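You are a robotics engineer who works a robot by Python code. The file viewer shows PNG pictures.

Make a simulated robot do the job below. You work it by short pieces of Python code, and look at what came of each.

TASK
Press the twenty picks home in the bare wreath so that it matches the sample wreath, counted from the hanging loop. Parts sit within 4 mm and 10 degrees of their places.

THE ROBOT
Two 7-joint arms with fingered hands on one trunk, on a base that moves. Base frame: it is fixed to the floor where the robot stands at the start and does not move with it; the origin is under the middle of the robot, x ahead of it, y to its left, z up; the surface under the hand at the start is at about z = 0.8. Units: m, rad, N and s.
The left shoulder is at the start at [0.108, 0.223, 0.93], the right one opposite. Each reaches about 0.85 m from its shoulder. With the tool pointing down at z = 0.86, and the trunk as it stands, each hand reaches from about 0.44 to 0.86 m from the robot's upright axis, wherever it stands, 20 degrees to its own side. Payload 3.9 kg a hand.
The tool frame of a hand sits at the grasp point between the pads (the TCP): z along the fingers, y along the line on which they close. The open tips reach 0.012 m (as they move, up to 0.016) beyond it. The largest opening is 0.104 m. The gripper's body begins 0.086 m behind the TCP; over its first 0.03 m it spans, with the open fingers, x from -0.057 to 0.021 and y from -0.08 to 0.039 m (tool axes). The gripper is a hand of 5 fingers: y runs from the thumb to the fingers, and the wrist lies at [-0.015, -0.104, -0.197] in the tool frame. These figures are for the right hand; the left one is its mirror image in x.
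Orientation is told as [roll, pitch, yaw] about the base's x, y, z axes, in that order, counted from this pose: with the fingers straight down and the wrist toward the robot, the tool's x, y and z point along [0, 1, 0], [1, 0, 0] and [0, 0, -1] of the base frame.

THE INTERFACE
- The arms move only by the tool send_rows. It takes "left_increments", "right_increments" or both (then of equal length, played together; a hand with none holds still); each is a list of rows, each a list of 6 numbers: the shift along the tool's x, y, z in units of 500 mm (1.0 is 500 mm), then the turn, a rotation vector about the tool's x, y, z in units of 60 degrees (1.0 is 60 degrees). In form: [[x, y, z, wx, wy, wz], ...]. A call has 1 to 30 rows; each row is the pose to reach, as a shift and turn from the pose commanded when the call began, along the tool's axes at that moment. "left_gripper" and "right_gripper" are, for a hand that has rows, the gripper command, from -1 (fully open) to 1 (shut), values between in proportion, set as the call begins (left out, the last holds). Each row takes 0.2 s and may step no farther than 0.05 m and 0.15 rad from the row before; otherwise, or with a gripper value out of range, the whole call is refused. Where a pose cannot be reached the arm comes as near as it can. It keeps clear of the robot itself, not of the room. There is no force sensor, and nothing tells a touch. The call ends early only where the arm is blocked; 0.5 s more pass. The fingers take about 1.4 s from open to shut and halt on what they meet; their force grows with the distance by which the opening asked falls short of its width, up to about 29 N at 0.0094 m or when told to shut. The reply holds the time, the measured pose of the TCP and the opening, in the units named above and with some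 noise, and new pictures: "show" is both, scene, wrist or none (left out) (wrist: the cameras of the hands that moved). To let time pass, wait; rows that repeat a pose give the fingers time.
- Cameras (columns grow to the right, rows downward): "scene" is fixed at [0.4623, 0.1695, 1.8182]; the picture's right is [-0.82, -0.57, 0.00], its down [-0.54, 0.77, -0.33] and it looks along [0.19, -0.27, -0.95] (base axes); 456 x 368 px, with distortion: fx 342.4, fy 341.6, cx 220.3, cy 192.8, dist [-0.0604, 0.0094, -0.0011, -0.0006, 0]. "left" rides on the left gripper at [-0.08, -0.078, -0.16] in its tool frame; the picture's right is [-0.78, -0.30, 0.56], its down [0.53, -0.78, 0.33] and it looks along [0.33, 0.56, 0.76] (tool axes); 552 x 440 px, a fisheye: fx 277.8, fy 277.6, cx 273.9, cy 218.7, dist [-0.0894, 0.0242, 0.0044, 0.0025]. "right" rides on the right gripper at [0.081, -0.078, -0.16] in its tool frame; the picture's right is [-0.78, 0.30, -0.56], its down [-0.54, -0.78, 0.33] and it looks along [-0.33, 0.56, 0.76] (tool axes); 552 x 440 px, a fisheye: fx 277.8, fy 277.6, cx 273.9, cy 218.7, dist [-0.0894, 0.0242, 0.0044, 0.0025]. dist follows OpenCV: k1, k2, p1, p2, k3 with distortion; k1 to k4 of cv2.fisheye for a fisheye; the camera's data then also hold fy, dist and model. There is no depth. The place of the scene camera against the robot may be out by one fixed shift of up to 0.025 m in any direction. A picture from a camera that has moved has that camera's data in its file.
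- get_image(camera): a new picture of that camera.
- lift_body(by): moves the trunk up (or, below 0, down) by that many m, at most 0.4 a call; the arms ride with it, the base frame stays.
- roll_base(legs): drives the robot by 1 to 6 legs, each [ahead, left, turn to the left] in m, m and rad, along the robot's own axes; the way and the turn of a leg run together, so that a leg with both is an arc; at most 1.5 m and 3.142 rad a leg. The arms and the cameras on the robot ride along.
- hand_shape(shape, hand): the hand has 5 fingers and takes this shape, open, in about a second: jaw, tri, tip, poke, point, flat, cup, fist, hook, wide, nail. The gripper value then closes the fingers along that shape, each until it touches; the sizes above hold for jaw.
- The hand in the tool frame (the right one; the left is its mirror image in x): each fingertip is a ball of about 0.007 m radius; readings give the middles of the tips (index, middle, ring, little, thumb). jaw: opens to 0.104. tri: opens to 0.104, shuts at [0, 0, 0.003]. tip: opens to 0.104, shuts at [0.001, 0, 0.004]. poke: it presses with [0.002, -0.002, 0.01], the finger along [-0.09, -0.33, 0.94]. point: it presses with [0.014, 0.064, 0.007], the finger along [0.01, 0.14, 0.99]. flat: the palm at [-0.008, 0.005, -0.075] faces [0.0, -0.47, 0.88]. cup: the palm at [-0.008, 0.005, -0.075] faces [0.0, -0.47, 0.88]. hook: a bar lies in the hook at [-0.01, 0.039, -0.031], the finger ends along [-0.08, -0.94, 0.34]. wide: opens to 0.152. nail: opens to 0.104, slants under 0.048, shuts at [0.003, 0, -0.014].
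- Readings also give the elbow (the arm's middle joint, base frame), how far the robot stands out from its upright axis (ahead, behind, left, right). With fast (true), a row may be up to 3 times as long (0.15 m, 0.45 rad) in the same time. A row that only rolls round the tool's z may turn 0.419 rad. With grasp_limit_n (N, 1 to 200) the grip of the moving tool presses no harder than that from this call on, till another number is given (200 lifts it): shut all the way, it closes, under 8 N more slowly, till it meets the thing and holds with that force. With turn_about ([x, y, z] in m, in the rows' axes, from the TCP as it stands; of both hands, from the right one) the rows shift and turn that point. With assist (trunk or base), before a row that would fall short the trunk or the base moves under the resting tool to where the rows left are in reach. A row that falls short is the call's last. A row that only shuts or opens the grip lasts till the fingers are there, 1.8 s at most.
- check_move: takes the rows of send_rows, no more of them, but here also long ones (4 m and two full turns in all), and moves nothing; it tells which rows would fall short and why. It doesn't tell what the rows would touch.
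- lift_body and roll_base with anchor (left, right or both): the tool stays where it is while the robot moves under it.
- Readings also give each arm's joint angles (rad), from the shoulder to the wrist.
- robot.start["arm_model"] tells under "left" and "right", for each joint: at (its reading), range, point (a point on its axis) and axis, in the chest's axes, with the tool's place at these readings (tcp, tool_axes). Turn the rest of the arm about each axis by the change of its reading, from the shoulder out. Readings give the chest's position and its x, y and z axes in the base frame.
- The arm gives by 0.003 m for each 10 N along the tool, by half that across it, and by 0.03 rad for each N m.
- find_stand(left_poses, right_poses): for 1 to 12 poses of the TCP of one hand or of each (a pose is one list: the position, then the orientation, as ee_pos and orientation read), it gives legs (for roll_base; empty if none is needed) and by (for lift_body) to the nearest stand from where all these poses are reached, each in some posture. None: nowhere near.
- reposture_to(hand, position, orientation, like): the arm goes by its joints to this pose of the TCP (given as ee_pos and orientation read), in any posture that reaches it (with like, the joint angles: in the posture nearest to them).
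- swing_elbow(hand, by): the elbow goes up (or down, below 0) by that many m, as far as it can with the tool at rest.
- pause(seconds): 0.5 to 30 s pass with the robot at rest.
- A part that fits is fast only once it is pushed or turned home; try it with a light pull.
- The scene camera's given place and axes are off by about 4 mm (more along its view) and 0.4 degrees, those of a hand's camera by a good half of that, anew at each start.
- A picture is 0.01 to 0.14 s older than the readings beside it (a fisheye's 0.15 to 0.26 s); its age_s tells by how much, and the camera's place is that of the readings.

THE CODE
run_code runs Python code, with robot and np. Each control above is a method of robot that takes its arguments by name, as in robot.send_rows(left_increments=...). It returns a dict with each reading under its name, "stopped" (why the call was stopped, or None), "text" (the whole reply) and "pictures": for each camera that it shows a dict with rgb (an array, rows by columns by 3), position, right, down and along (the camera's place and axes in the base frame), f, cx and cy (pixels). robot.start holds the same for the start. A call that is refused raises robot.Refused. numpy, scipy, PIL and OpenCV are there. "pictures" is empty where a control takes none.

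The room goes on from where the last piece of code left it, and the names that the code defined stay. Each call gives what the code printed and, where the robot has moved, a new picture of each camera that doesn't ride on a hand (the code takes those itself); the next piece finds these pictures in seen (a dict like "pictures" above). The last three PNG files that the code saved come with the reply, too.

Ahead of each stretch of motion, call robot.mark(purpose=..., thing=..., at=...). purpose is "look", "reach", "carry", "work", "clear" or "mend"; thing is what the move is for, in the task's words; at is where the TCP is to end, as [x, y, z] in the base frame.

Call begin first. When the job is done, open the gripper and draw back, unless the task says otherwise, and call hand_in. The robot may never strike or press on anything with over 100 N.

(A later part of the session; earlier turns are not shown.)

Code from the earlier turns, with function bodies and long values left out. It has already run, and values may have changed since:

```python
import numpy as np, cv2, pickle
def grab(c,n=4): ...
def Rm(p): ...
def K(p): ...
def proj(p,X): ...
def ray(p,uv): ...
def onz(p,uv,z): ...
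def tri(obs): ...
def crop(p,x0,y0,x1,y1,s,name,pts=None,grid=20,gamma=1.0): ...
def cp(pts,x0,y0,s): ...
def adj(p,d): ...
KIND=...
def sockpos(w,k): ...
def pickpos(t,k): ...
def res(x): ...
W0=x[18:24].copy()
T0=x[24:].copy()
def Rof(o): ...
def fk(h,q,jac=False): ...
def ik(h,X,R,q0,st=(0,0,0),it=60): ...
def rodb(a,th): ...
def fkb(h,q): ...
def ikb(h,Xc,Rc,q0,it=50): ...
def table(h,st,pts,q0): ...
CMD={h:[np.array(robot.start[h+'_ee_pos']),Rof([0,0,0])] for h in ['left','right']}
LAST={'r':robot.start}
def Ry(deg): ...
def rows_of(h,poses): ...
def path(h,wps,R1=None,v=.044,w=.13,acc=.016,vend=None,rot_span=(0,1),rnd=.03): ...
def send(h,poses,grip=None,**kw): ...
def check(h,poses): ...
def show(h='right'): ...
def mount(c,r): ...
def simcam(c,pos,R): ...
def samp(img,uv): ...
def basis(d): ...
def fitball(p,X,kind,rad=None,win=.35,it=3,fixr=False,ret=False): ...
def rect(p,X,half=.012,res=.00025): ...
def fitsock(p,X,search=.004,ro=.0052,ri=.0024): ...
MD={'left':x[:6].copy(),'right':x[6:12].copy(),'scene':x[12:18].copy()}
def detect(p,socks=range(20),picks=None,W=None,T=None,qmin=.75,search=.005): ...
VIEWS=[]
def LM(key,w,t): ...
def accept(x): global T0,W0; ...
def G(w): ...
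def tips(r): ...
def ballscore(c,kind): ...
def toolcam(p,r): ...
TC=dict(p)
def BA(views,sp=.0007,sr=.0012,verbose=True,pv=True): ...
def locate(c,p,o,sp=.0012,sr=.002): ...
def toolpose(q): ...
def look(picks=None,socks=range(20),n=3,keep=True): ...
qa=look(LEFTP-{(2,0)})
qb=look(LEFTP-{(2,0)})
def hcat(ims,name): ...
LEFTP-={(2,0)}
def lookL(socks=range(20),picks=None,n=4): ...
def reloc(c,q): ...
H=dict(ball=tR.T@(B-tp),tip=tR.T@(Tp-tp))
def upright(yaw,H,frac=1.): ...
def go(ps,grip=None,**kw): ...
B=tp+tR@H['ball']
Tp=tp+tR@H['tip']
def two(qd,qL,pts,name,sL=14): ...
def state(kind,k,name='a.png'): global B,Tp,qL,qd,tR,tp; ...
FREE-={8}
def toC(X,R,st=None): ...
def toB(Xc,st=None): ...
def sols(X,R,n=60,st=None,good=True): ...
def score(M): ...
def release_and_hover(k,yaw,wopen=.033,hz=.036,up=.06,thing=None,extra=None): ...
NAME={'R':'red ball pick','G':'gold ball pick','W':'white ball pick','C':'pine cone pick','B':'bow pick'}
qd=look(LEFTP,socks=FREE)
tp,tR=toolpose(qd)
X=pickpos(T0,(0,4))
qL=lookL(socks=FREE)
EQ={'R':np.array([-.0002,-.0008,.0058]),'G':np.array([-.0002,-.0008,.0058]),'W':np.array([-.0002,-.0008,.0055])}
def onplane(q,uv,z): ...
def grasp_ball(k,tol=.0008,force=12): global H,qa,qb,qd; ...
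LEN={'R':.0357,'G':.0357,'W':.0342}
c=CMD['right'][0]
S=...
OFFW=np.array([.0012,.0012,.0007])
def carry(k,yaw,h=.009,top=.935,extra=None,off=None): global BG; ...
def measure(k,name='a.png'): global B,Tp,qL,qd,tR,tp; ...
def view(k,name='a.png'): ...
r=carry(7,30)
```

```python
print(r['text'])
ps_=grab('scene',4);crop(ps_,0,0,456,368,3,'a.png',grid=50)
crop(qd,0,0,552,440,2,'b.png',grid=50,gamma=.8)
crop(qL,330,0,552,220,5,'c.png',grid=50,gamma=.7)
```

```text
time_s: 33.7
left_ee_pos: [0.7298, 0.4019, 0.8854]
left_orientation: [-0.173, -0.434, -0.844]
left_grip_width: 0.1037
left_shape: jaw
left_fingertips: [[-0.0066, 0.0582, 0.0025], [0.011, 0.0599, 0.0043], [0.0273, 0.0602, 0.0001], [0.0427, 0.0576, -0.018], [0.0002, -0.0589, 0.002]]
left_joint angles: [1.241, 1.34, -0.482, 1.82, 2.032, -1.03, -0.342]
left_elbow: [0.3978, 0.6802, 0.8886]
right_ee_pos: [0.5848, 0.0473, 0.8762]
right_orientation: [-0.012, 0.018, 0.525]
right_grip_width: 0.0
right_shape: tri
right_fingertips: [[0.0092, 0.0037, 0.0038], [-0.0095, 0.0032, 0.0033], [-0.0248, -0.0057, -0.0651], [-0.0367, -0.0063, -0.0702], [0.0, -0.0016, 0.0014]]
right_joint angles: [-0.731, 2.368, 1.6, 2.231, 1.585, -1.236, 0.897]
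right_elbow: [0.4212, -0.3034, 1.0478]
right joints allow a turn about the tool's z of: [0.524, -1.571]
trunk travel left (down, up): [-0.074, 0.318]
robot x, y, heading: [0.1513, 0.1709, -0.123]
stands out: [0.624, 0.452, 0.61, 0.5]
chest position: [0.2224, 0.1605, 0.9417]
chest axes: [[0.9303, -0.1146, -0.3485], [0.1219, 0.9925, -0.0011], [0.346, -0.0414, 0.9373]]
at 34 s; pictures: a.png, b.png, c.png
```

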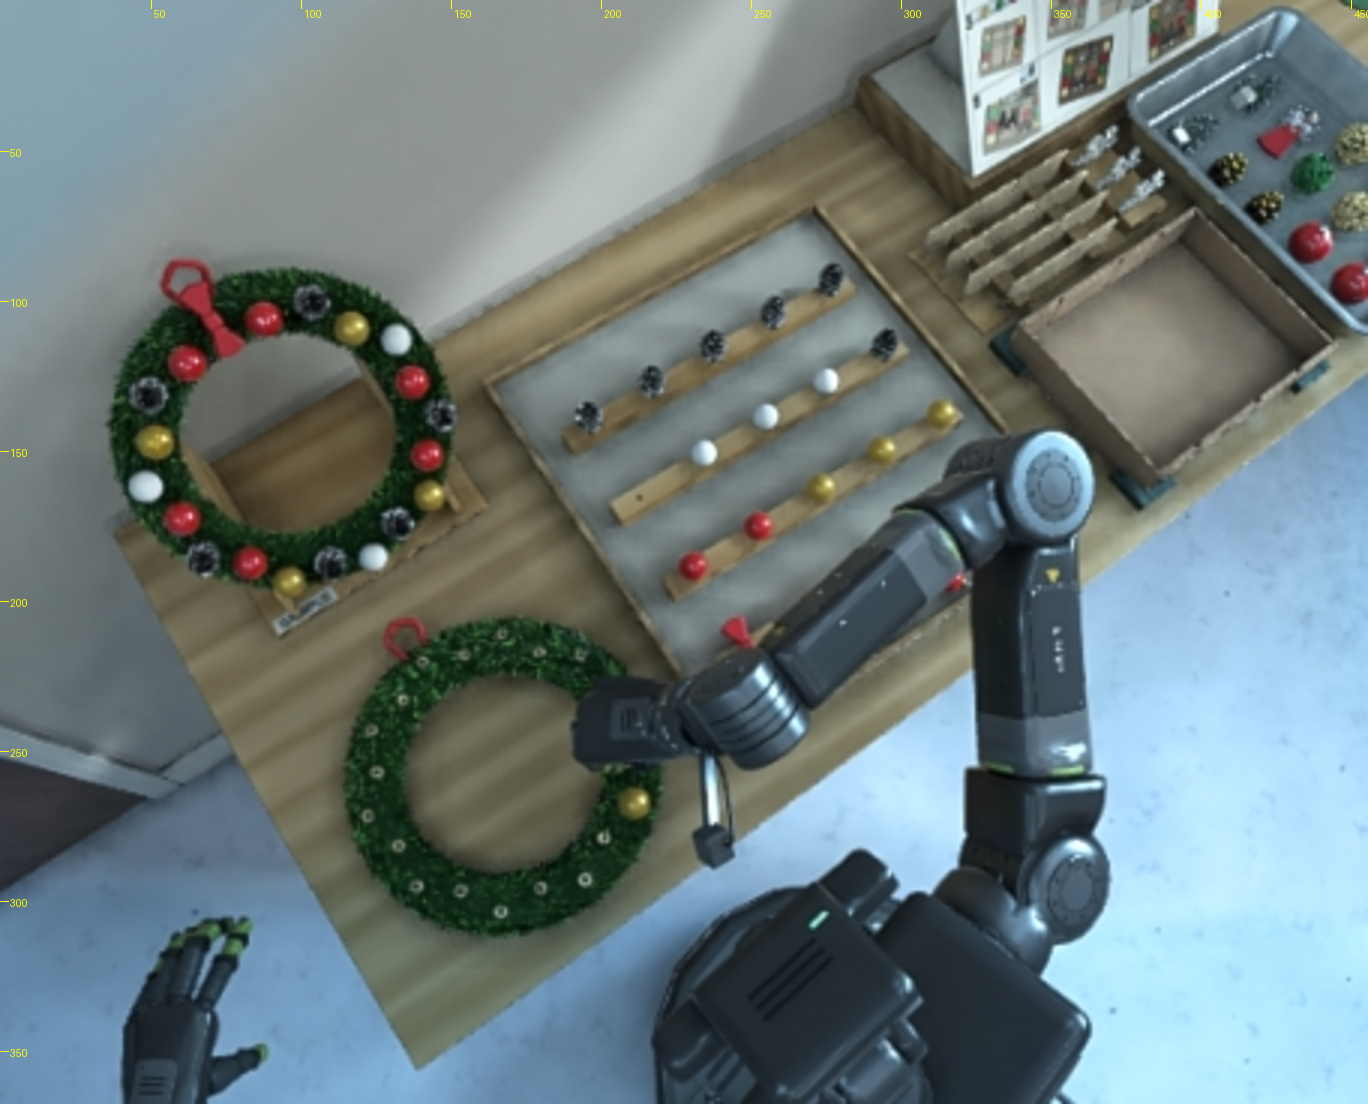

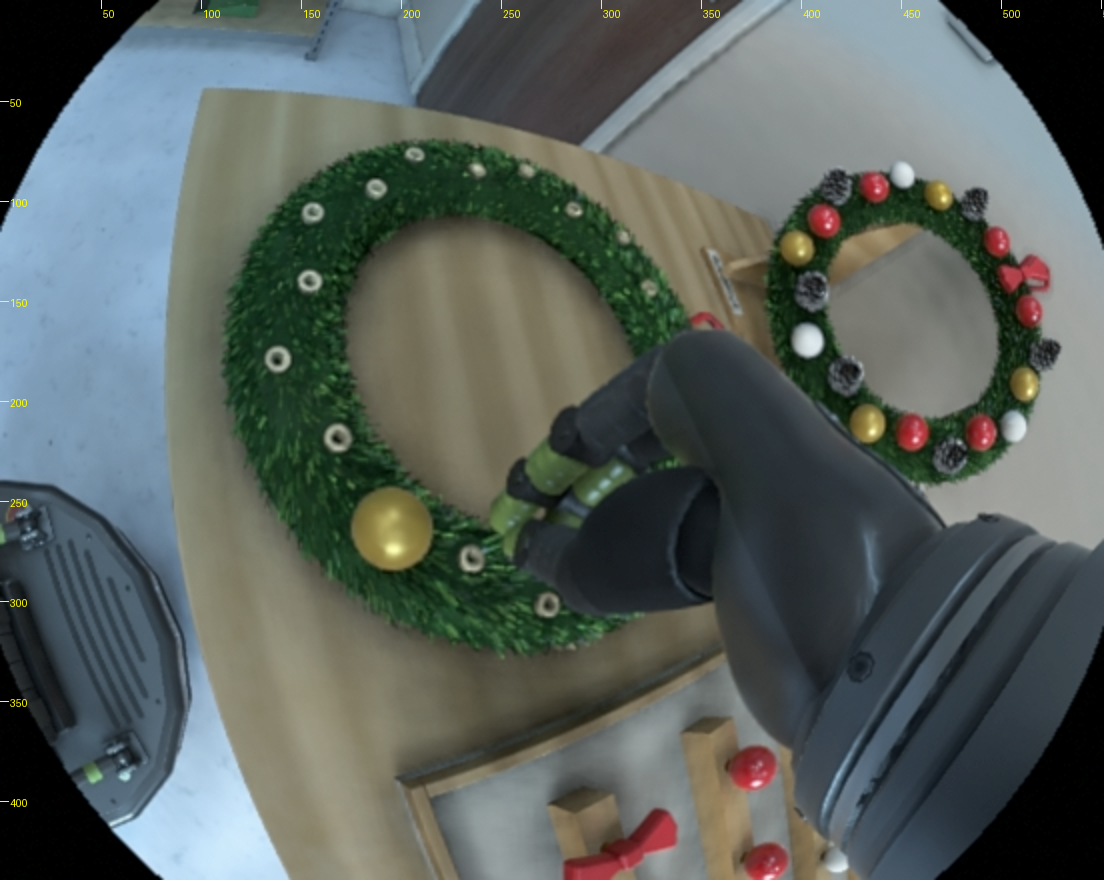

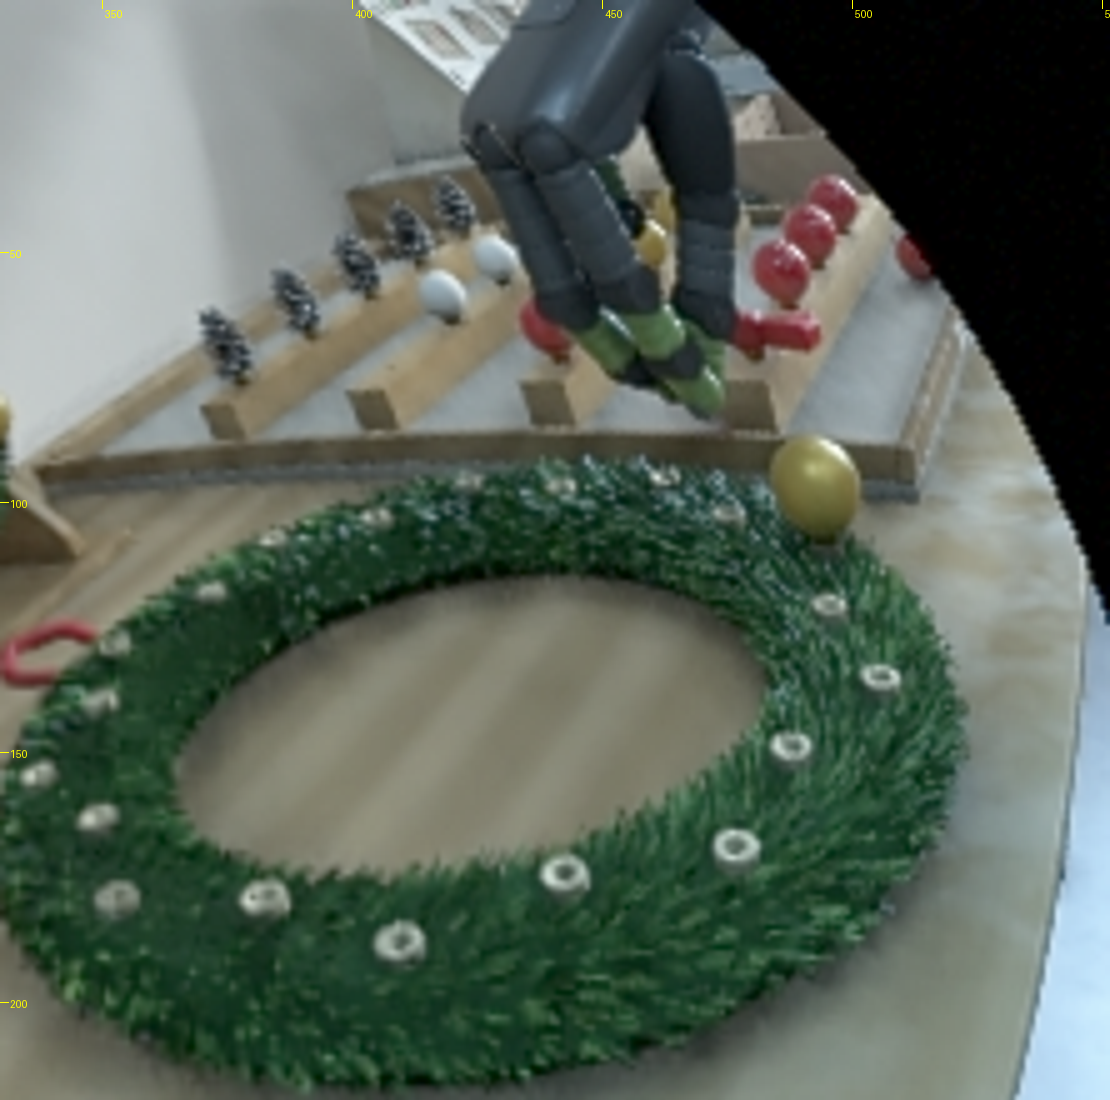

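```python
X=pickpos(T0,(0,3));c=CMD['right'][0];tgt=X+[0,0,.036]
robot.mark(purpose='reach',thing='red ball pick',at=(X+[0,0,.006]).tolist())
r=go(path('right',[np.r_[c[:2]+[-.005,-.02],.918],np.r_[tgt[:2],.92],tgt],Ry(0),rnd=[.03,.028],rot_span=(.05,.9)),G(.036),grasp_limit_n=5);show()
qd=look(LEFTP,socks=FREE);tp,tR=toolpose(qd);print(list(qd['o']),qd['e'],qd['rms'],tp-CMD['right'][0],tR.T@(X-tp))
crop(qd,0,0,552,440,2,'a.png',grid=50)
ps_=grab('scene',6);crop(ps_,280,150,360,220,12,'b.png',grid=10)
```

```text
t 36.9 pos [0.4608, -0.338, 0.8858] ori [0.0, -0.002, 0.001] w 0.0367 cmd [ 0.459  -0.3382  0.8861] q [-0.529, 1.274, 1.634, 2.1, 1.686, -1.649, 0.143]
[('s', 4), ('s', 5), ('s', 6), ('p', (0, 1)), ('p', (1, 2)), ('p', (2, 1)), ('p', (0, 2)), ('p', (2, 2)), ('p', (1, 0)), ('p', (1, 1)), ('p', (0, 3))] [ 0.0001 -0.001   0.0007 -0.001  -0.0004  0.0001] 0.161391774333698 [ 0.0022  0.0004 -0.0009] [-0.0005 -0.0023  0.0351]
at 37 s; pictures: scene, a.png, b.png
```

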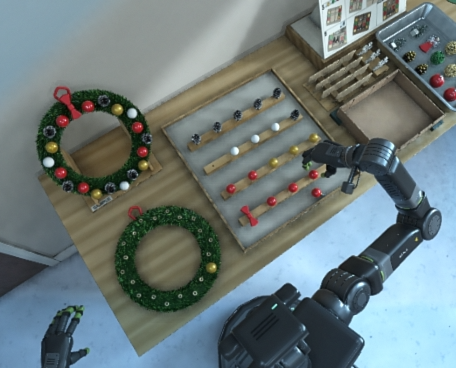

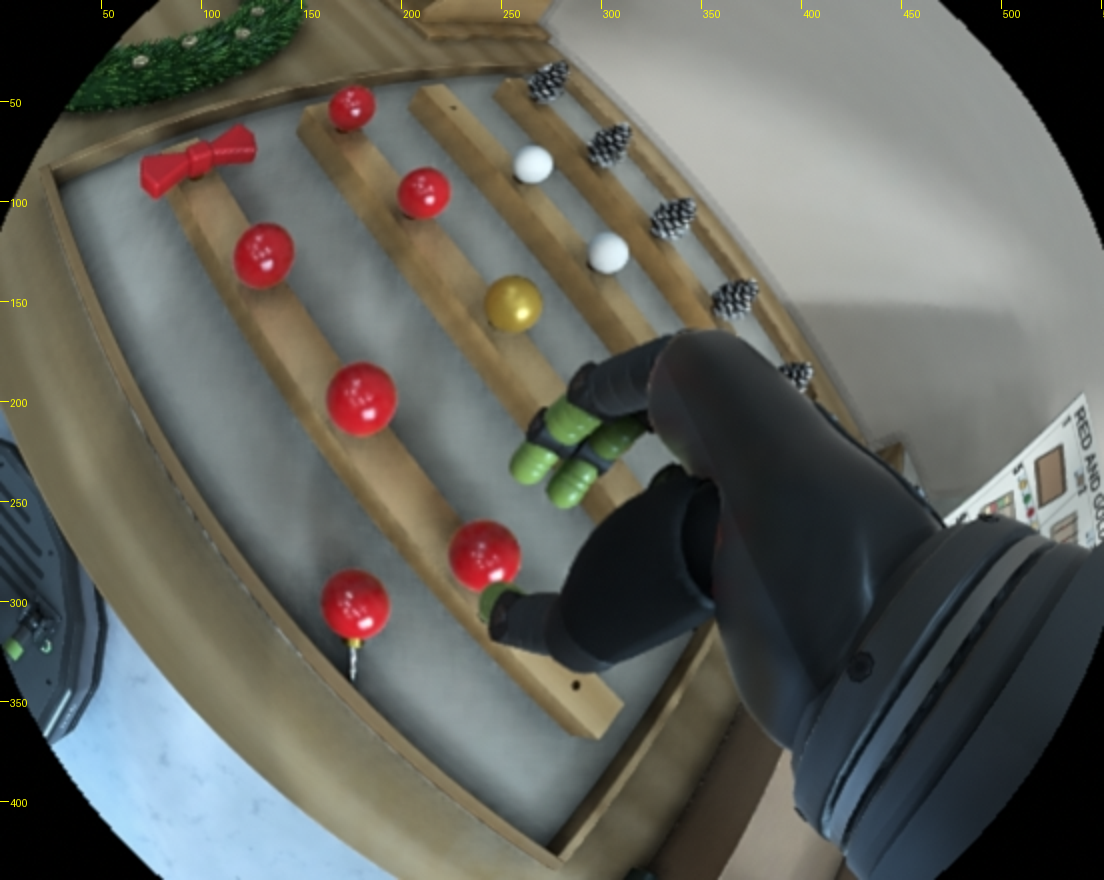

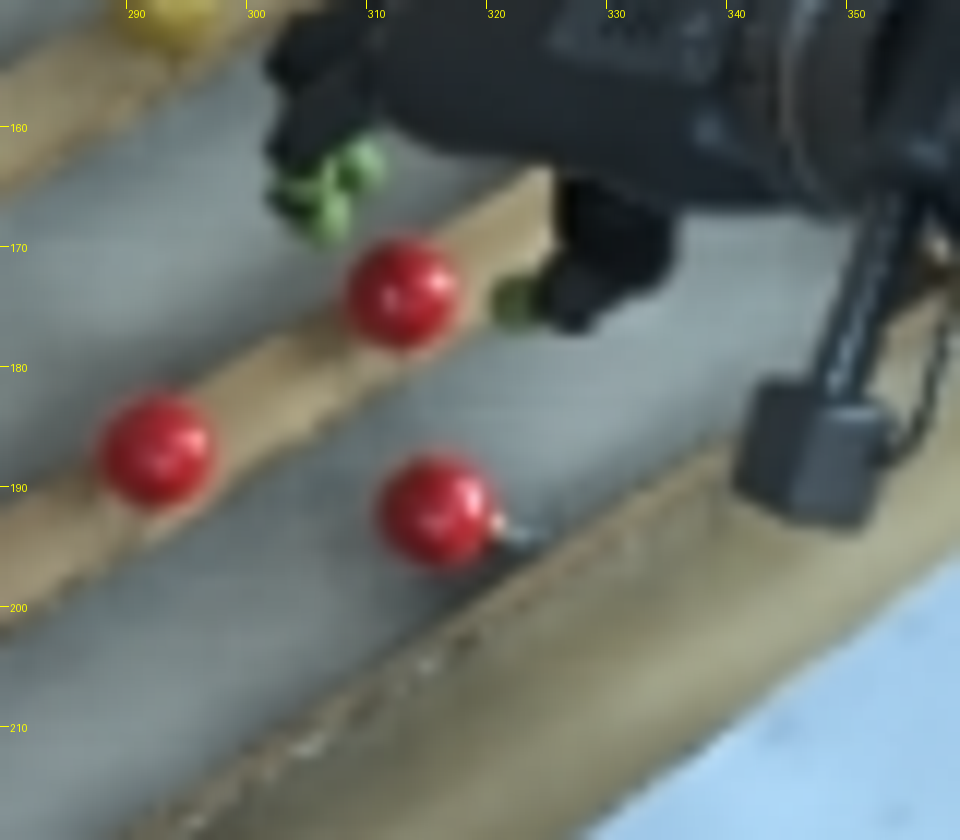

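```python
qF=qd;psF=ps_
for k_ in 'RG':EQ[k_]=np.array([.0002,-.0006,.0052])
grasp_ball((0,3),force=5)
S=sockpos(W0,7);robot.mark(purpose='carry',thing='red ball pick to socket 7',at=(S+[0,0,.022]).tolist())
c,Rc=CMD['right'];r=go([(c+[0,0,z],Rc) for z in (.004,.010,.018,.026,.034)]);show();print(r['right_fingertips'])
qc=look(LEFTP,socks=FREE);tp,tR=toolpose(qc);s=fitball(qc,tp+tR@H['ball'],'R');print(s['uv'],s['n'],s['al'],(tp-CMD['right'][0])*1e3)
for q_ in (qa,qb):print(fitball(q_,pickpos(T0,(0,3)),'R')['al'])
hcat([crop(q_,220,220,310,320,6,None,gamma=.7) for q_ in (qb,qc)],'a.png')
```

```text
seen-grid [-0.0472  0.2576  0.    ] 71
at grasp 8 err [ 0.034   1.0586 -0.3874] [262.1957 267.327 ] 74 tool-cmd [ 1.1278  0.268  -1.2844]
at grasp 8 err [-0.3037  0.6298 -0.7816] [262.6741 267.9594] 70 tool-cmd [ 0.4384  0.7439 -1.6783]
closed 0.0248 [[0.0094, 0.0182, 0.0043], [-0.0084, 0.0196, 0.0039], [-0.0002, -0.0211, 0.0028]] [262.1897 269.6729] 60 in tool [-0.2441 -1.3016  4.4907] moved [-0.3472 -0.4416 -0.0011]
t 41.1 pos [0.459, -0.3385, 0.8894] ori [0.0, -0.002, 0.001] w 0.0236 cmd [ 0.4584 -0.3384  0.8902] q [-0.534, 1.274, 1.644, 2.098, 1.691, -1.656, 0.141]
[[0.0094, 0.0182, 0.0043], [-0.0078, 0.0194, 0.0042], [-0.0252, -0.0049, -0.0635], [-0.037, -0.0074, -0.0678], [-0.0002, -0.0211, 0.0028]]
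[261.9291 268.6484] 69 0.07318791324497374 [ 0.9634  0.436  -1.8678]
0.07299137499155012
0.07299595830445595
at 41 s; pictures: scene, g.png, a.png
```

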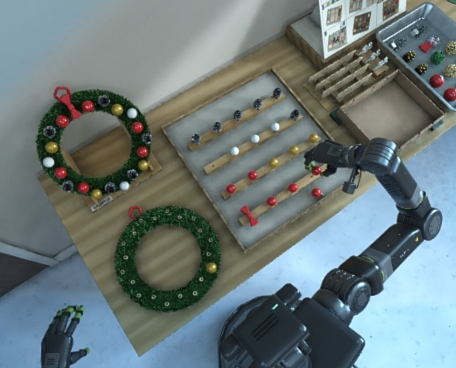

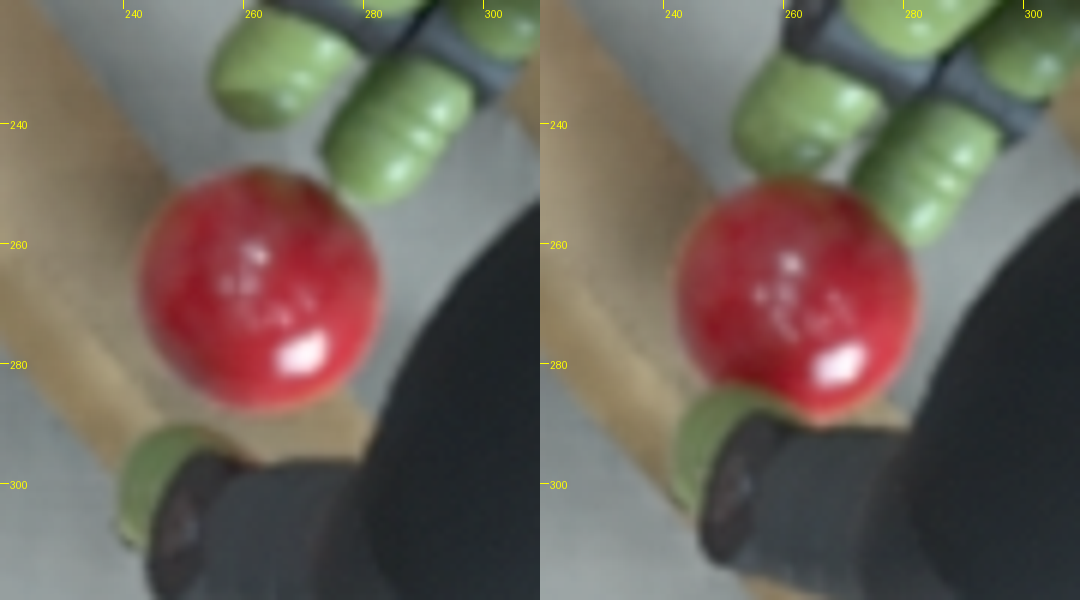

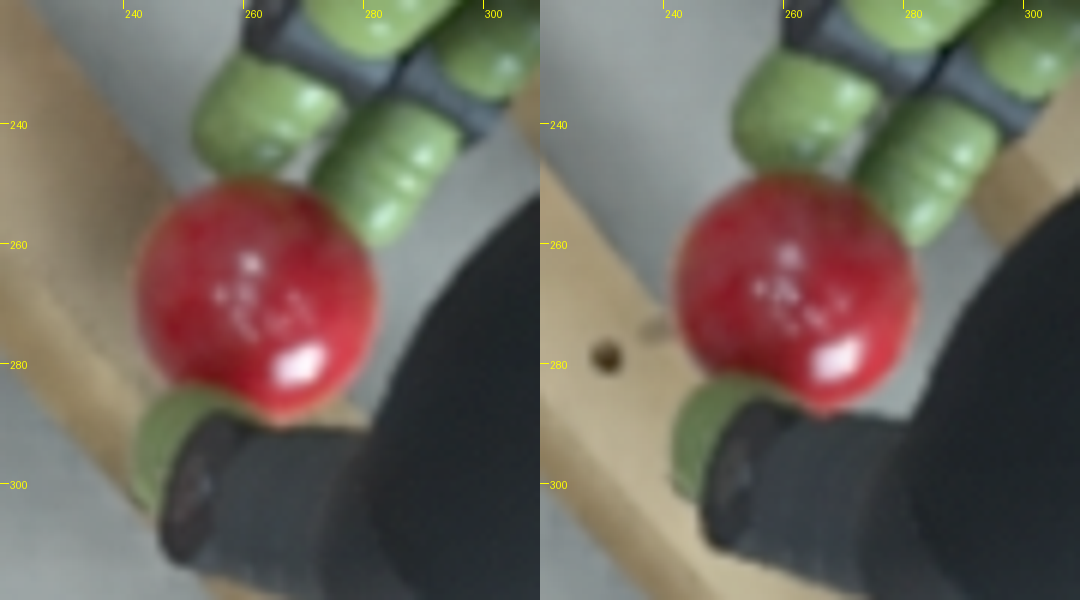

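```python
def tip_from_right(q,uvb,uvt,zb,L):
    tc=adj(TC,MD['right']);db=ray(tc,uvb)[0];b=tc['position']+db*(zb-tc['position'][2])/db[2]
    dt=ray(tc,uvt)[0];o=tc['position']-b;t=-(o@dt)+np.sqrt(max((o@dt)**2-o@o+L*L,0));return b,tc['position']+t*dt
b,t_=tip_from_right(qc,s['uv'],[238.0,274.4],.0048,.0357);print(b,t_,t_-b,H)
H.update(ball=b,tip=t_)
c=CMD['right'][0]
r=go(path('right',[np.r_[c[:2]+[.008,.004],.945],[.525,-.20,.945]],Ry(10),v=.028,acc=.01,rnd=.04,rot_span=(.1,1)));show();print(r['right_fingertips'])
qe=look(LEFTP,socks=FREE);tp,tR=toolpose(qe);s=fitball(qe,tp+tR@H['ball'],'R');print(s and (s['uv'],s['n'],s['al']),(tp-CMD['right'][0])*1e3)
hcat([crop(q_,220,220,310,320,6,None,gamma=.7) for q_ in (qc,qe)],'a.png')
```

```text
[ 0.0001 -0.0006  0.0048] [0.0017 0.0005 0.0404] [0.0017 0.0011 0.0356] {'ball': array([-0.0002, -0.0013,  0.0045]), 'tip': array([ 0.0002, -0.0007,  0.0402]), 'kind': 'R'}
t 43.4 pos [0.5252, -0.2008, 0.9437] ori [0.002, -0.002, 0.176] w 0.0245 cmd [ 0.525 -0.2    0.945] q [-0.476, 1.693, 1.639, 2.154, 1.815, -1.59, 0.482]
[[0.0094, 0.0182, 0.0043], [-0.0078, 0.0194, 0.0042], [-0.0252, -0.0049, -0.0635], [-0.037, -0.0074, -0.0678], [-0.0002, -0.0211, 0.0028]]
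(array([262.0562, 268.686 ]), 68, np.float64(0.07298440028677788)) [ 0.992  -0.4406 -1.3325]
at 43 s; pictures: scene, a.png
```

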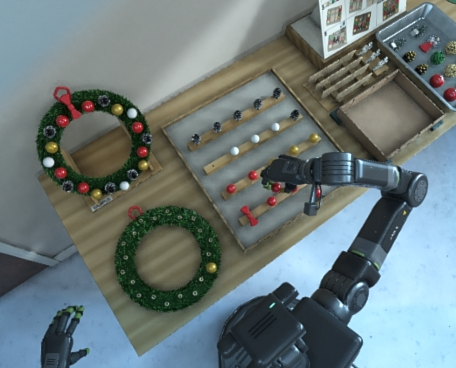

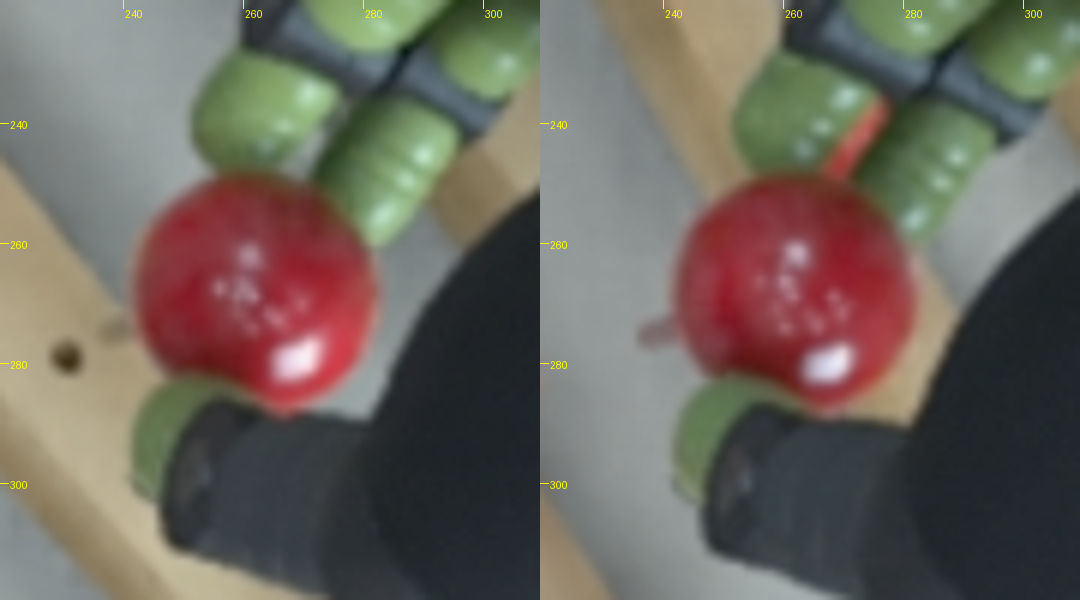

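```python
b,t_=tip_from_right(qe,s['uv'],[237.8,274.8],.0048,.0357);H.update(ball=b,tip=t_);print(t_-b)
S=sockpos(W0,7);R=upright(30,H);tgt=S+[0,0,.009]-R@H['tip']-np.array([.001,.001,0])
r=go(path('right',[np.r_[tgt[:2],.94],tgt],R,v=.036,acc=.012,rnd=.045,rot_span=(0,.85)));show();measure(7)
```

```text
[0.0018 0.0007 0.0356]
t 46.6 pos [0.5862, 0.0433, 0.8778] ori [-0.046, 0.021, 0.521] w 0.0233 cmd [0.585  0.044  0.8785] q [-0.724, 2.382, 1.611, 2.232, 1.574, -1.269, 0.901]
ball px [261.0732 269.2885] 71 left n 38 stereo in tool [ 0.1216 -0.9248  6.2001] [array([-0.4,  0.1]), array([-0.2, -0.1])]
shift in hand [ 0.3512 -0.5973  0.4439]
14 0.17 14 0.14 tool-cmd [ 1.5355  0.9704 -1.0649] tip-sock [-0.2624  0.1221  7.4866] ball-sock [-0.167  -0.027  43.1862] tip px [236.953  275.3095] [474.2379  97.6356]
at 47 s; pictures: scene, a.png
```

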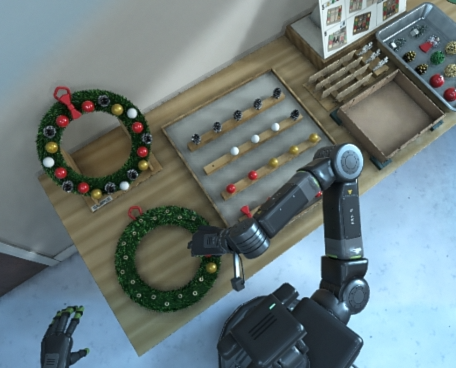

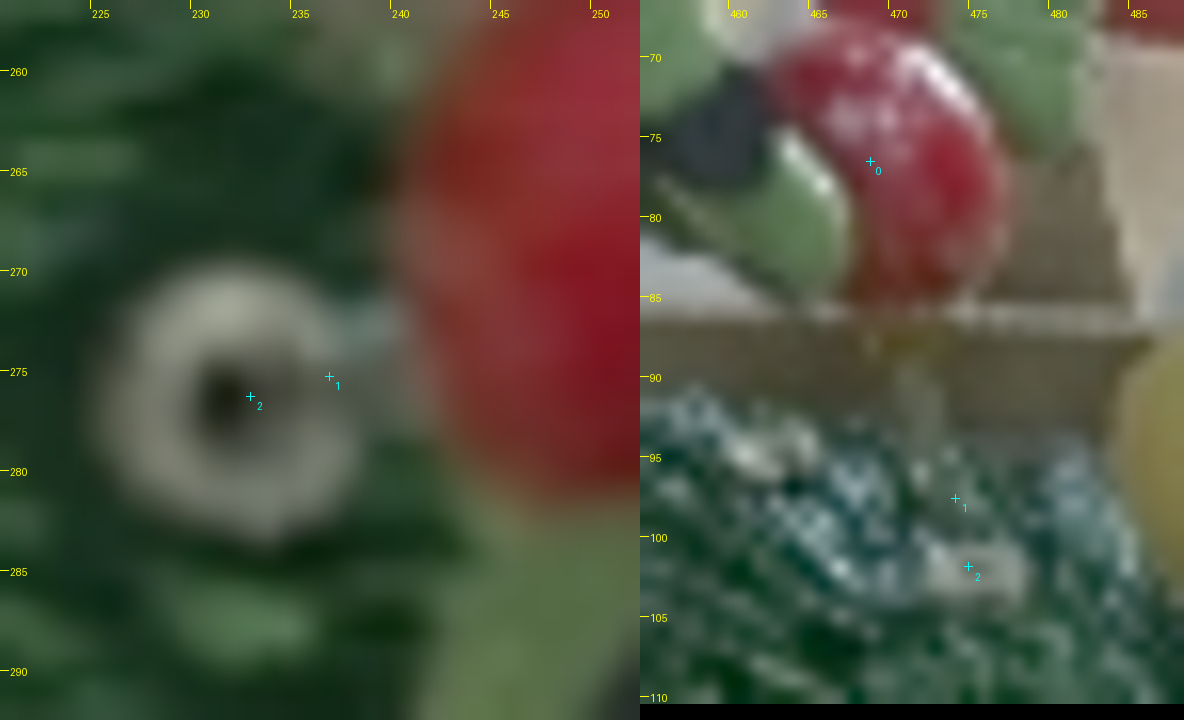

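```python
HOME={'R':.0164,'G':.0164,'W':.0150}
def ballstate(k):
    global qd,qL,tp,tR,B,Tp
    S=sockpos(W0,k);kind=H['kind']
    qd=look(LEFTP,socks=FREE-{k});tp,tR=toolpose(qd);qL=lookL(socks=FREE-{k});B=tp+tR@H['ball'];Tp=tp+tR@H['tip'];dpx=None;Bs=B
    if kind in 'RGW':
        s=fitball(qd,B,kind);dpx=s['uv']-proj(qd,B)[0];Bs=qd['position']+s['d']*((B-qd['position'])@s['d'])
    print('  n',len(qd['o']),round(qd['rms'],2),'tool-cmd',((tp-CMD['right'][0])*1e3).round(1),'head-sock',((B-S)*1e3).round(1),'seen',((Bs-S)*1e3).round(1),'px shift',dpx,'w',LAST['r']['right_grip_width'],'read z-cmd',round((LAST['r']['right_ee_pos'][2]-CMD['right'][0][2])*1e3,1))
    return B-S,dpx,tp-CMD['right'][0]
def insert(k,corr=(0,0),depth=.009):
    S=sockpos(W0,k);e=Tp-S+np.r_[corr,0];c,R=CMD['right'];a=c-[e[0],e[1],0];D=e[2]+depth;o0=tp-c
    robot.mark(purpose='work',thing=f"press the {NAME[H['kind']]} home in socket {k}",at=(a-[0,0,e[2]+.019]).tolist())
    n=int(np.ceil(D/.0035));zs=[.0015]+list(np.linspace(.0015,D,n+1)[1:])
    go([(a-[0,0,z],R) for z in zs])
    b,dpx,o=ballstate(k);ok=abs(o[2]-o0[2])<.0012 and (dpx is None or np.linalg.norm(dpx)<2.2);print('entered' if ok else 'NOT SURE IT ENTERED',((o-o0)*1e3).round(1));return ok,b,o
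def press(k,b,over=.005,pull=.0022,force=20,name='a.png'):
    c,R=CMD['right'];dz=b[2]-HOME[H['kind']];a=c-np.r_[b[:2]*.5,0]
    zs=list(np.linspace(0,dz+over,5)[1:])+[dz+over,dz+.001,dz-.001,dz-pull]
    go([(a-[0,0,z],R) for z in zs],1.0,grasp_limit_n=force)
    b2,dpx,o=ballstate(k);view(k,name);return b2,dpx,o
ok,b,o=insert(7,corr=(.0011,.0006));view(7,'b.png')
if ok: b2,dpx,o2=press(7,b);print('pull deflection',(o2-o)[2]*1e3)
```

```text
n 13 0.21 tool-cmd [ 1.7  0.3 -0.8] head-sock [-0.8 -1.4 27. ] seen [10.2 -1.3 35.3] px shift [16.7488 -9.7991] w 0.0203 read z-cmd 0.1
NOT SURE IT ENTERED [ 0.2 -0.7  0.3]
at 48 s; pictures: scene, b.png
```

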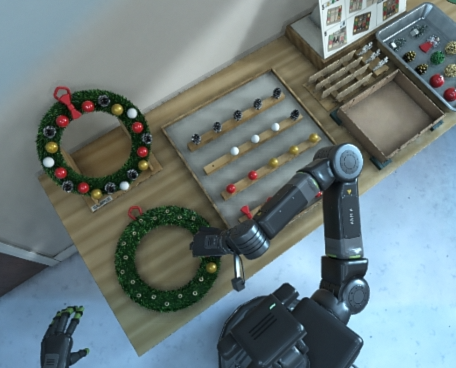

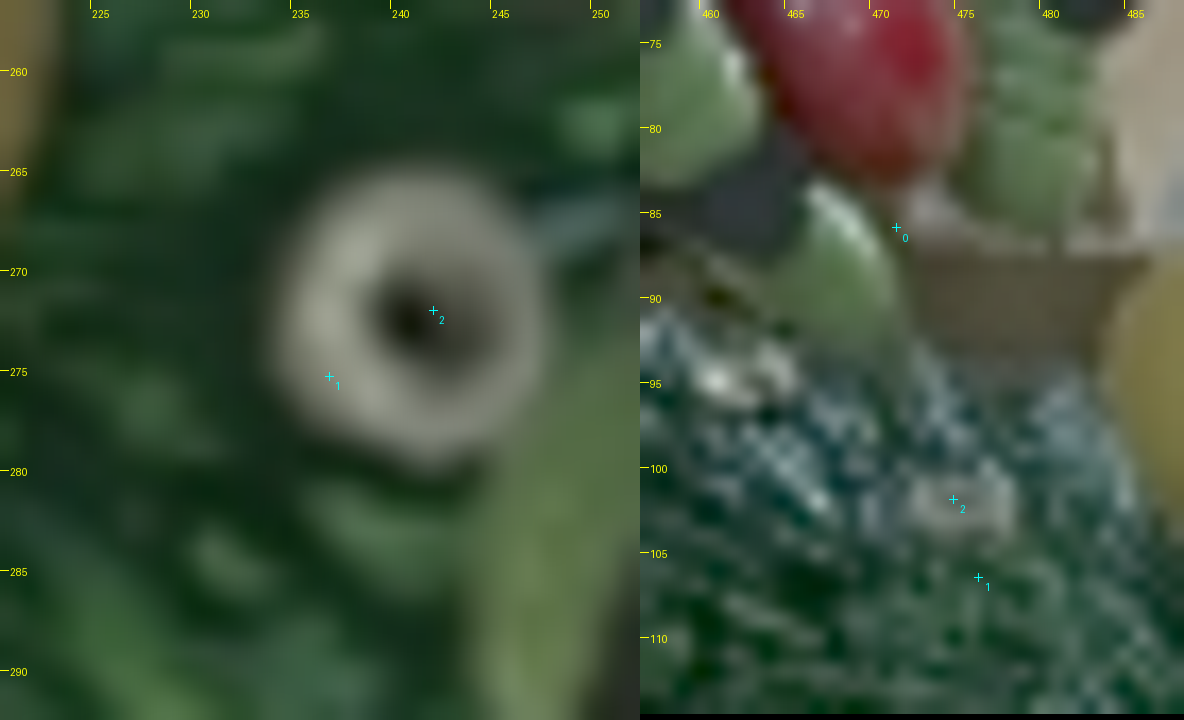

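```python
print(LAST['r']['right_fingertips'],LAST['r']['right_grip_width'])
q1=look(LEFTP,socks=FREE,n=6);qL1=lookL(socks=FREE,n=6)
crop(q1,215,205,335,315,9,'a.png',gamma=.7,grid=10)
crop(qL1,440,45,505,115,15,'b.png',gamma=.6,grid=5)
```

```text
[[0.008, 0.0135, 0.0035], [-0.0091, 0.0138, 0.0026], [-0.0256, -0.0051, -0.0641], [-0.0373, -0.0052, -0.0693], [-0.0003, -0.0138, 0.0012]] 0.0203
at 48 s; pictures: a.png, b.png
```

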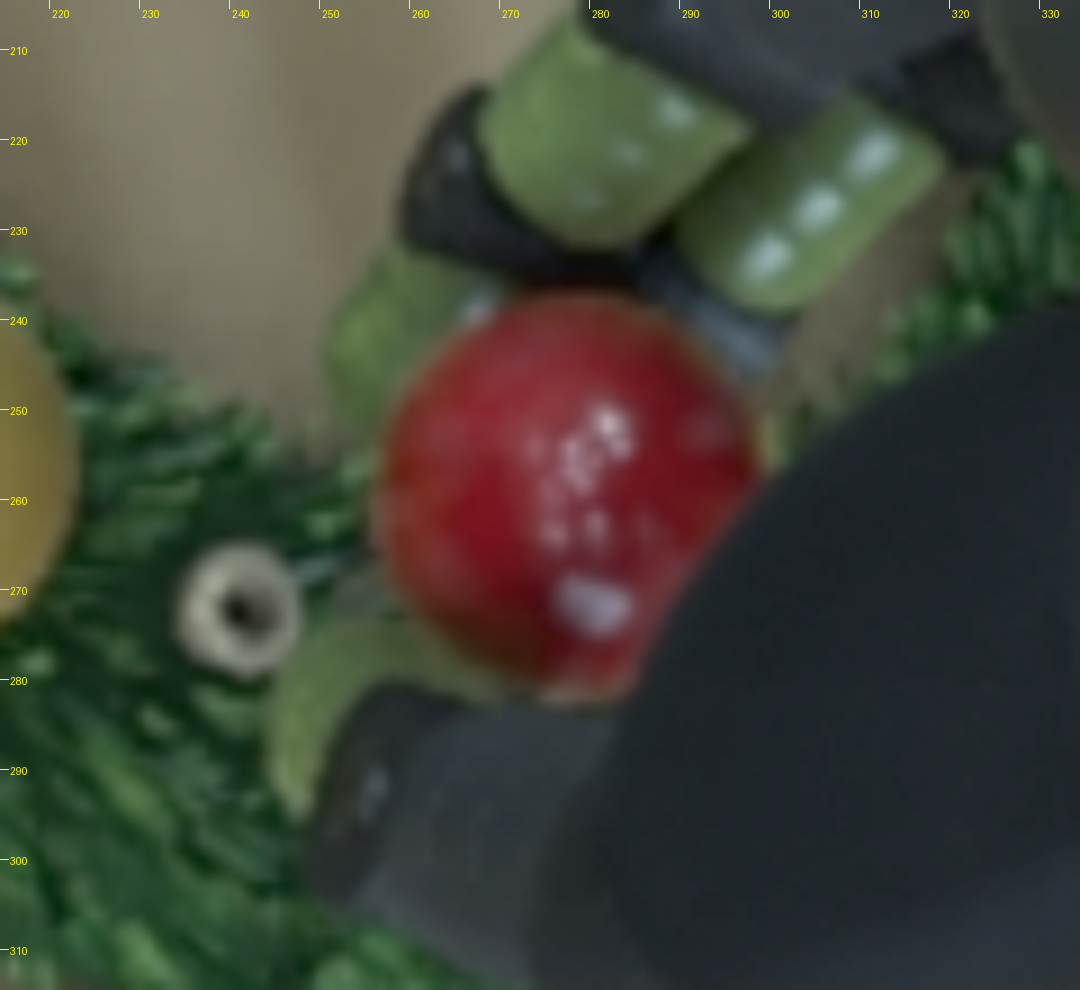

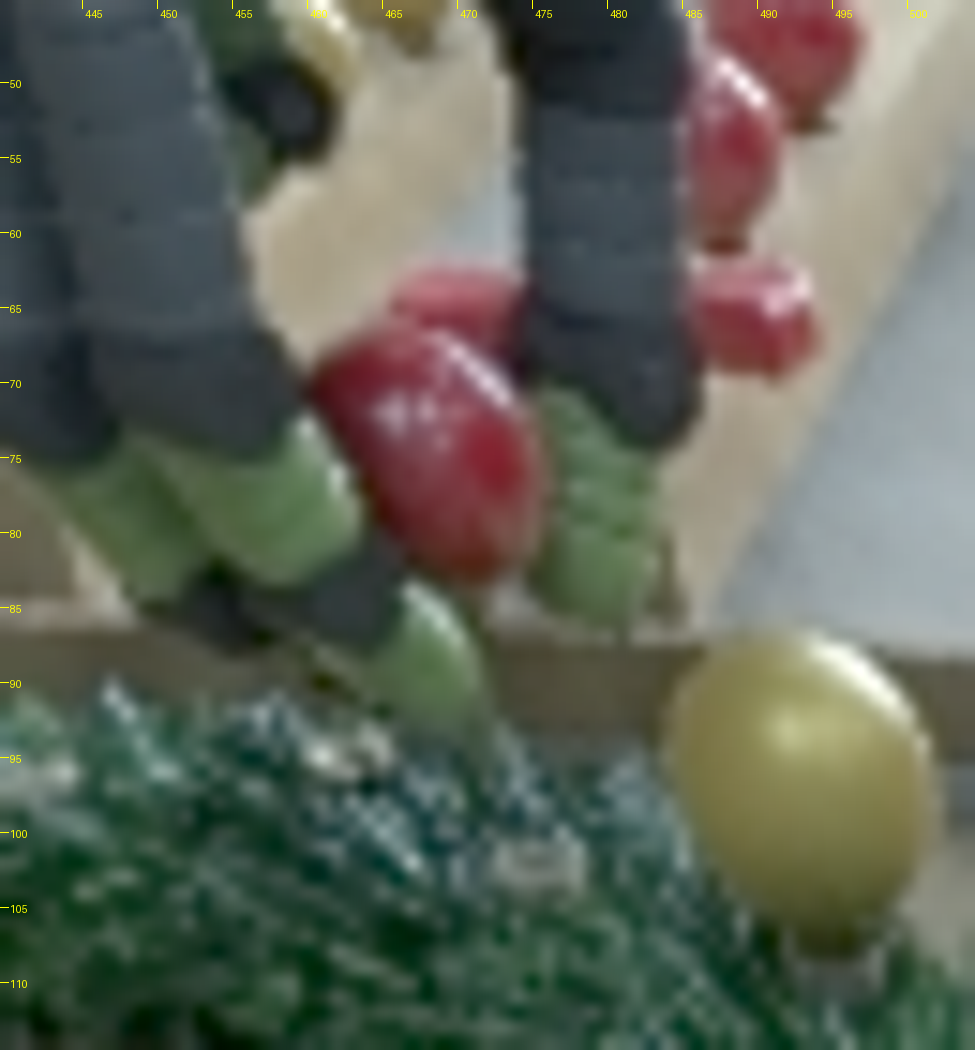

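```python
for q_ in (q1,):
    print(q_['rms'],{k:(v['uv'].round(0).tolist(),(v['uv']-proj(q_,LM(k,W0,T0))[0]).round(2).tolist(),round(v.get('q',0),2)) for k,v in q_['o'].items()})
print(len(VIEWS))
hv=[v for v in VIEWS if v[0]=='right']
ims=[]
for k in (7,9,10,11,12,13):
    u=proj(q1,sockpos(W0,k))[0];ui=u.round().astype(int);ims.append(crop(q1,ui[0]-10,ui[1]-10,ui[0]+11,ui[1]+11,11,None,pts=[u],grid=0))
hcat(ims,'a.png')
ims=[]
for k in (10,11,12,13,14,15):
    u=proj(qL1,sockpos(W0,k))[0];ui=u.round().astype(int);ims.append(crop(qL1,ui[0]-10,ui[1]-10,ui[0]+11,ui[1]+11,11,None,pts=[u],grid=0))
hcat(ims,'b.png')
hcat([crop(q1,232,256,264,286,24,None,gamma=.6,grid=5),crop(qL1,462,78,484,108,24,None,gamma=.6,grid=5)],'c.png')
```

```text
0.24705118126940015 {('s', 0): ([349.0, 161.0], [0.3, 0.45], 0.82), ('s', 7): ([241.0, 272.0], [-0.62, 0.33], 0.84), ('s', 9): ([172.0, 207.0], [-0.34, -0.06], 0.9), ('s', 10): ([140.0, 164.0], [0.01, -0.02], 0.86), ('s', 11): ([158.0, 124.0], [0.11, -0.11], 0.87), ('s', 12): ([160.0, 89.0], [0.11, -0.11], 0.87), ('s', 13): ([193.0, 79.0], [0.05, -0.13], 0.88), ('s', 14): ([213.0, 63.0], [0.03, -0.14], 0.89), ('s', 15): ([244.0, 73.0], [-0.09, 0.47], 0.81), ('s', 16): ([269.0, 74.0], [0.17, -0.15], 0.79), ('s', 17): ([293.0, 95.0], [-0.23, 0.04], 0.76), ('s', 19): ([330.0, 136.0], [0.11, 0.27], 0.85), ('p', (1, 0)): ([381.0, 382.0], [0.05, -0.29], 0), ('p', (1, 1)): ([386.0, 430.0], [0.32, -0.33], 0)}
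30
at 48 s; pictures: a.png, b.png, c.png
```

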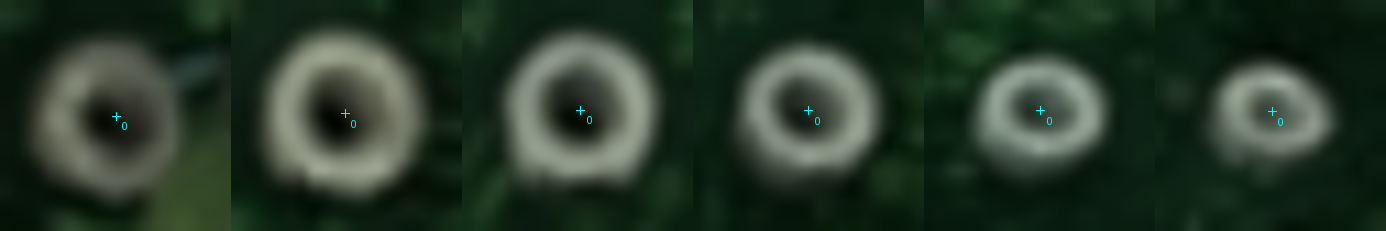

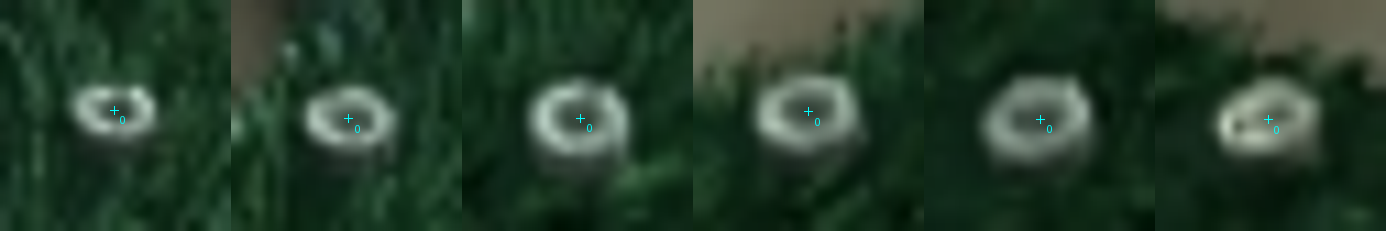

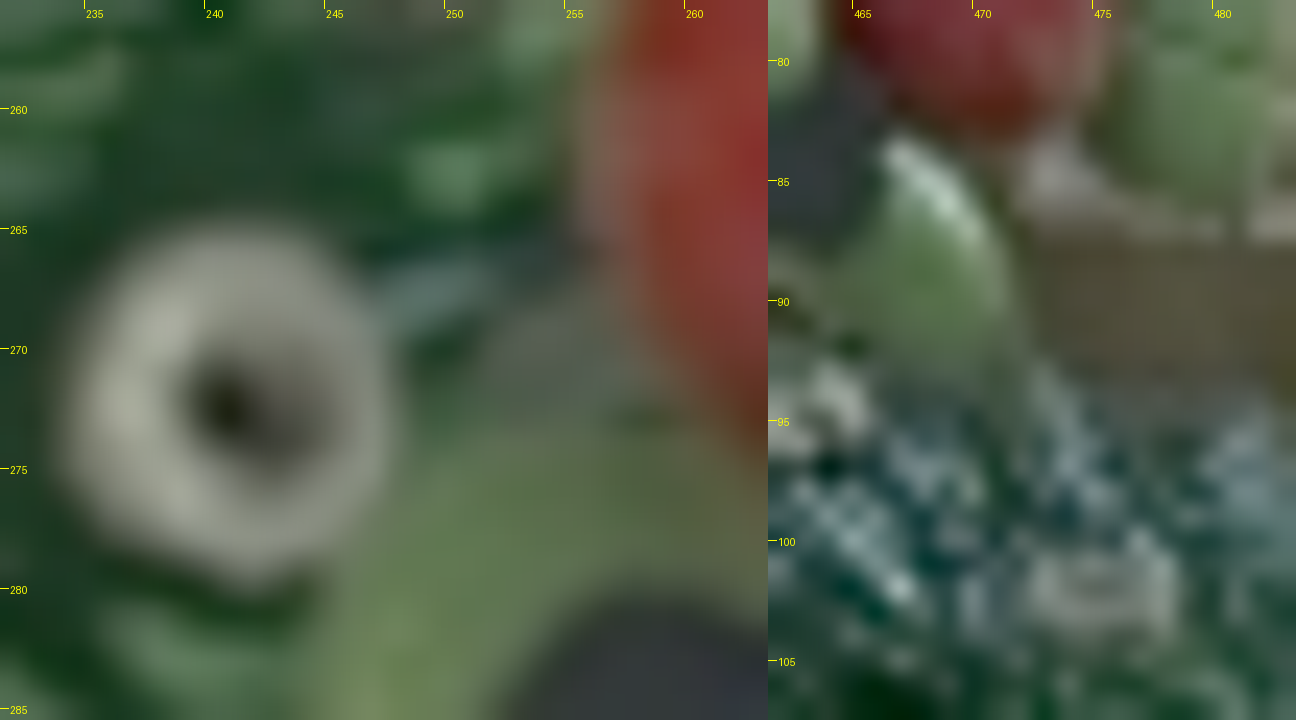

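```python
tp,tR=toolpose(q1);S=sockpos(W0,7)
Bg,_=tri([(q1,np.array([277.8,259.5])),(qL1,np.array([467.3,74.8]))])
s=fitball(q1,Bg,'R',rad=.0146,win=.12);sL=fitball(qL1,Bg,'R',win=.15,fixr=True);print(s['uv'],s['n'],s['al'],sL['uv'],sL['n'])
B,rr=tri([(q1,s['uv']),(qL1,sL['uv'])]);print(B-S,tR.T@(B-tp),rr,np.linalg.norm(B-q1['position']),.01455/np.sin(s['al']))
cands=[]
for uv in [(248,268.8),(246.5,269.3),(245,269.8),(243.5,270.3)]:
    d=ray(q1,uv)[0];o=q1['position']-B;t=-(o@d)+np.sqrt((o@d)**2-o@o+.0357**2);T_=q1['position']+t*d;cands.append(T_);print(uv,(T_-B)*1e3,(T_-S)*1e3,proj(qL1,T_)[0])
q2=look(LEFTP,socks=FREE,n=16,keep=False);qL2=lookL(socks=FREE,n=16)
hcat([crop(q2,232,256,264,286,24,None,gamma=.6,grid=5,pts=proj(q1,cands)),crop(qL2,458,62,484,108,16,None,gamma=.6,grid=5,pts=proj(qL1,cands+[B]))],'c.png')
hcat([crop(BG,462,78,484,108,22,None,gamma=.6,grid=5),crop(qL2,462,78,484,108,22,None,gamma=.6,grid=5)],'b.png')
```

```text
[277.9758 259.5443] 53 0.07790005840120366 [469.6905  73.3114] 34
[-0.0022  0.0025  0.0498] [ 0.0034 -0.0009 -0.0178] [array([-1.8,  0.6]), array([-0.7, -0.4])] 0.17765863454597255 0.18696682185501043
(248, 268.8) [  0.0357  -0.4783 -35.6968] [-2.1303  1.9959 14.1342] [474.4298  94.0643]
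(246.5, 269.3) [ -1.3213  -0.1163 -35.6754] [-3.4872  2.3578 14.1557] [475.2029  94.0579]
(245, 269.8) [ -2.7026   0.253  -35.5967] [-4.8686  2.7271 14.2343] [475.9835  94.0188]
(243.5, 270.3) [ -4.1093   0.63   -35.4571] [-6.2752  3.1041 14.3739] [476.7718  93.9448]
at 48 s; pictures: c.png, b.png
```

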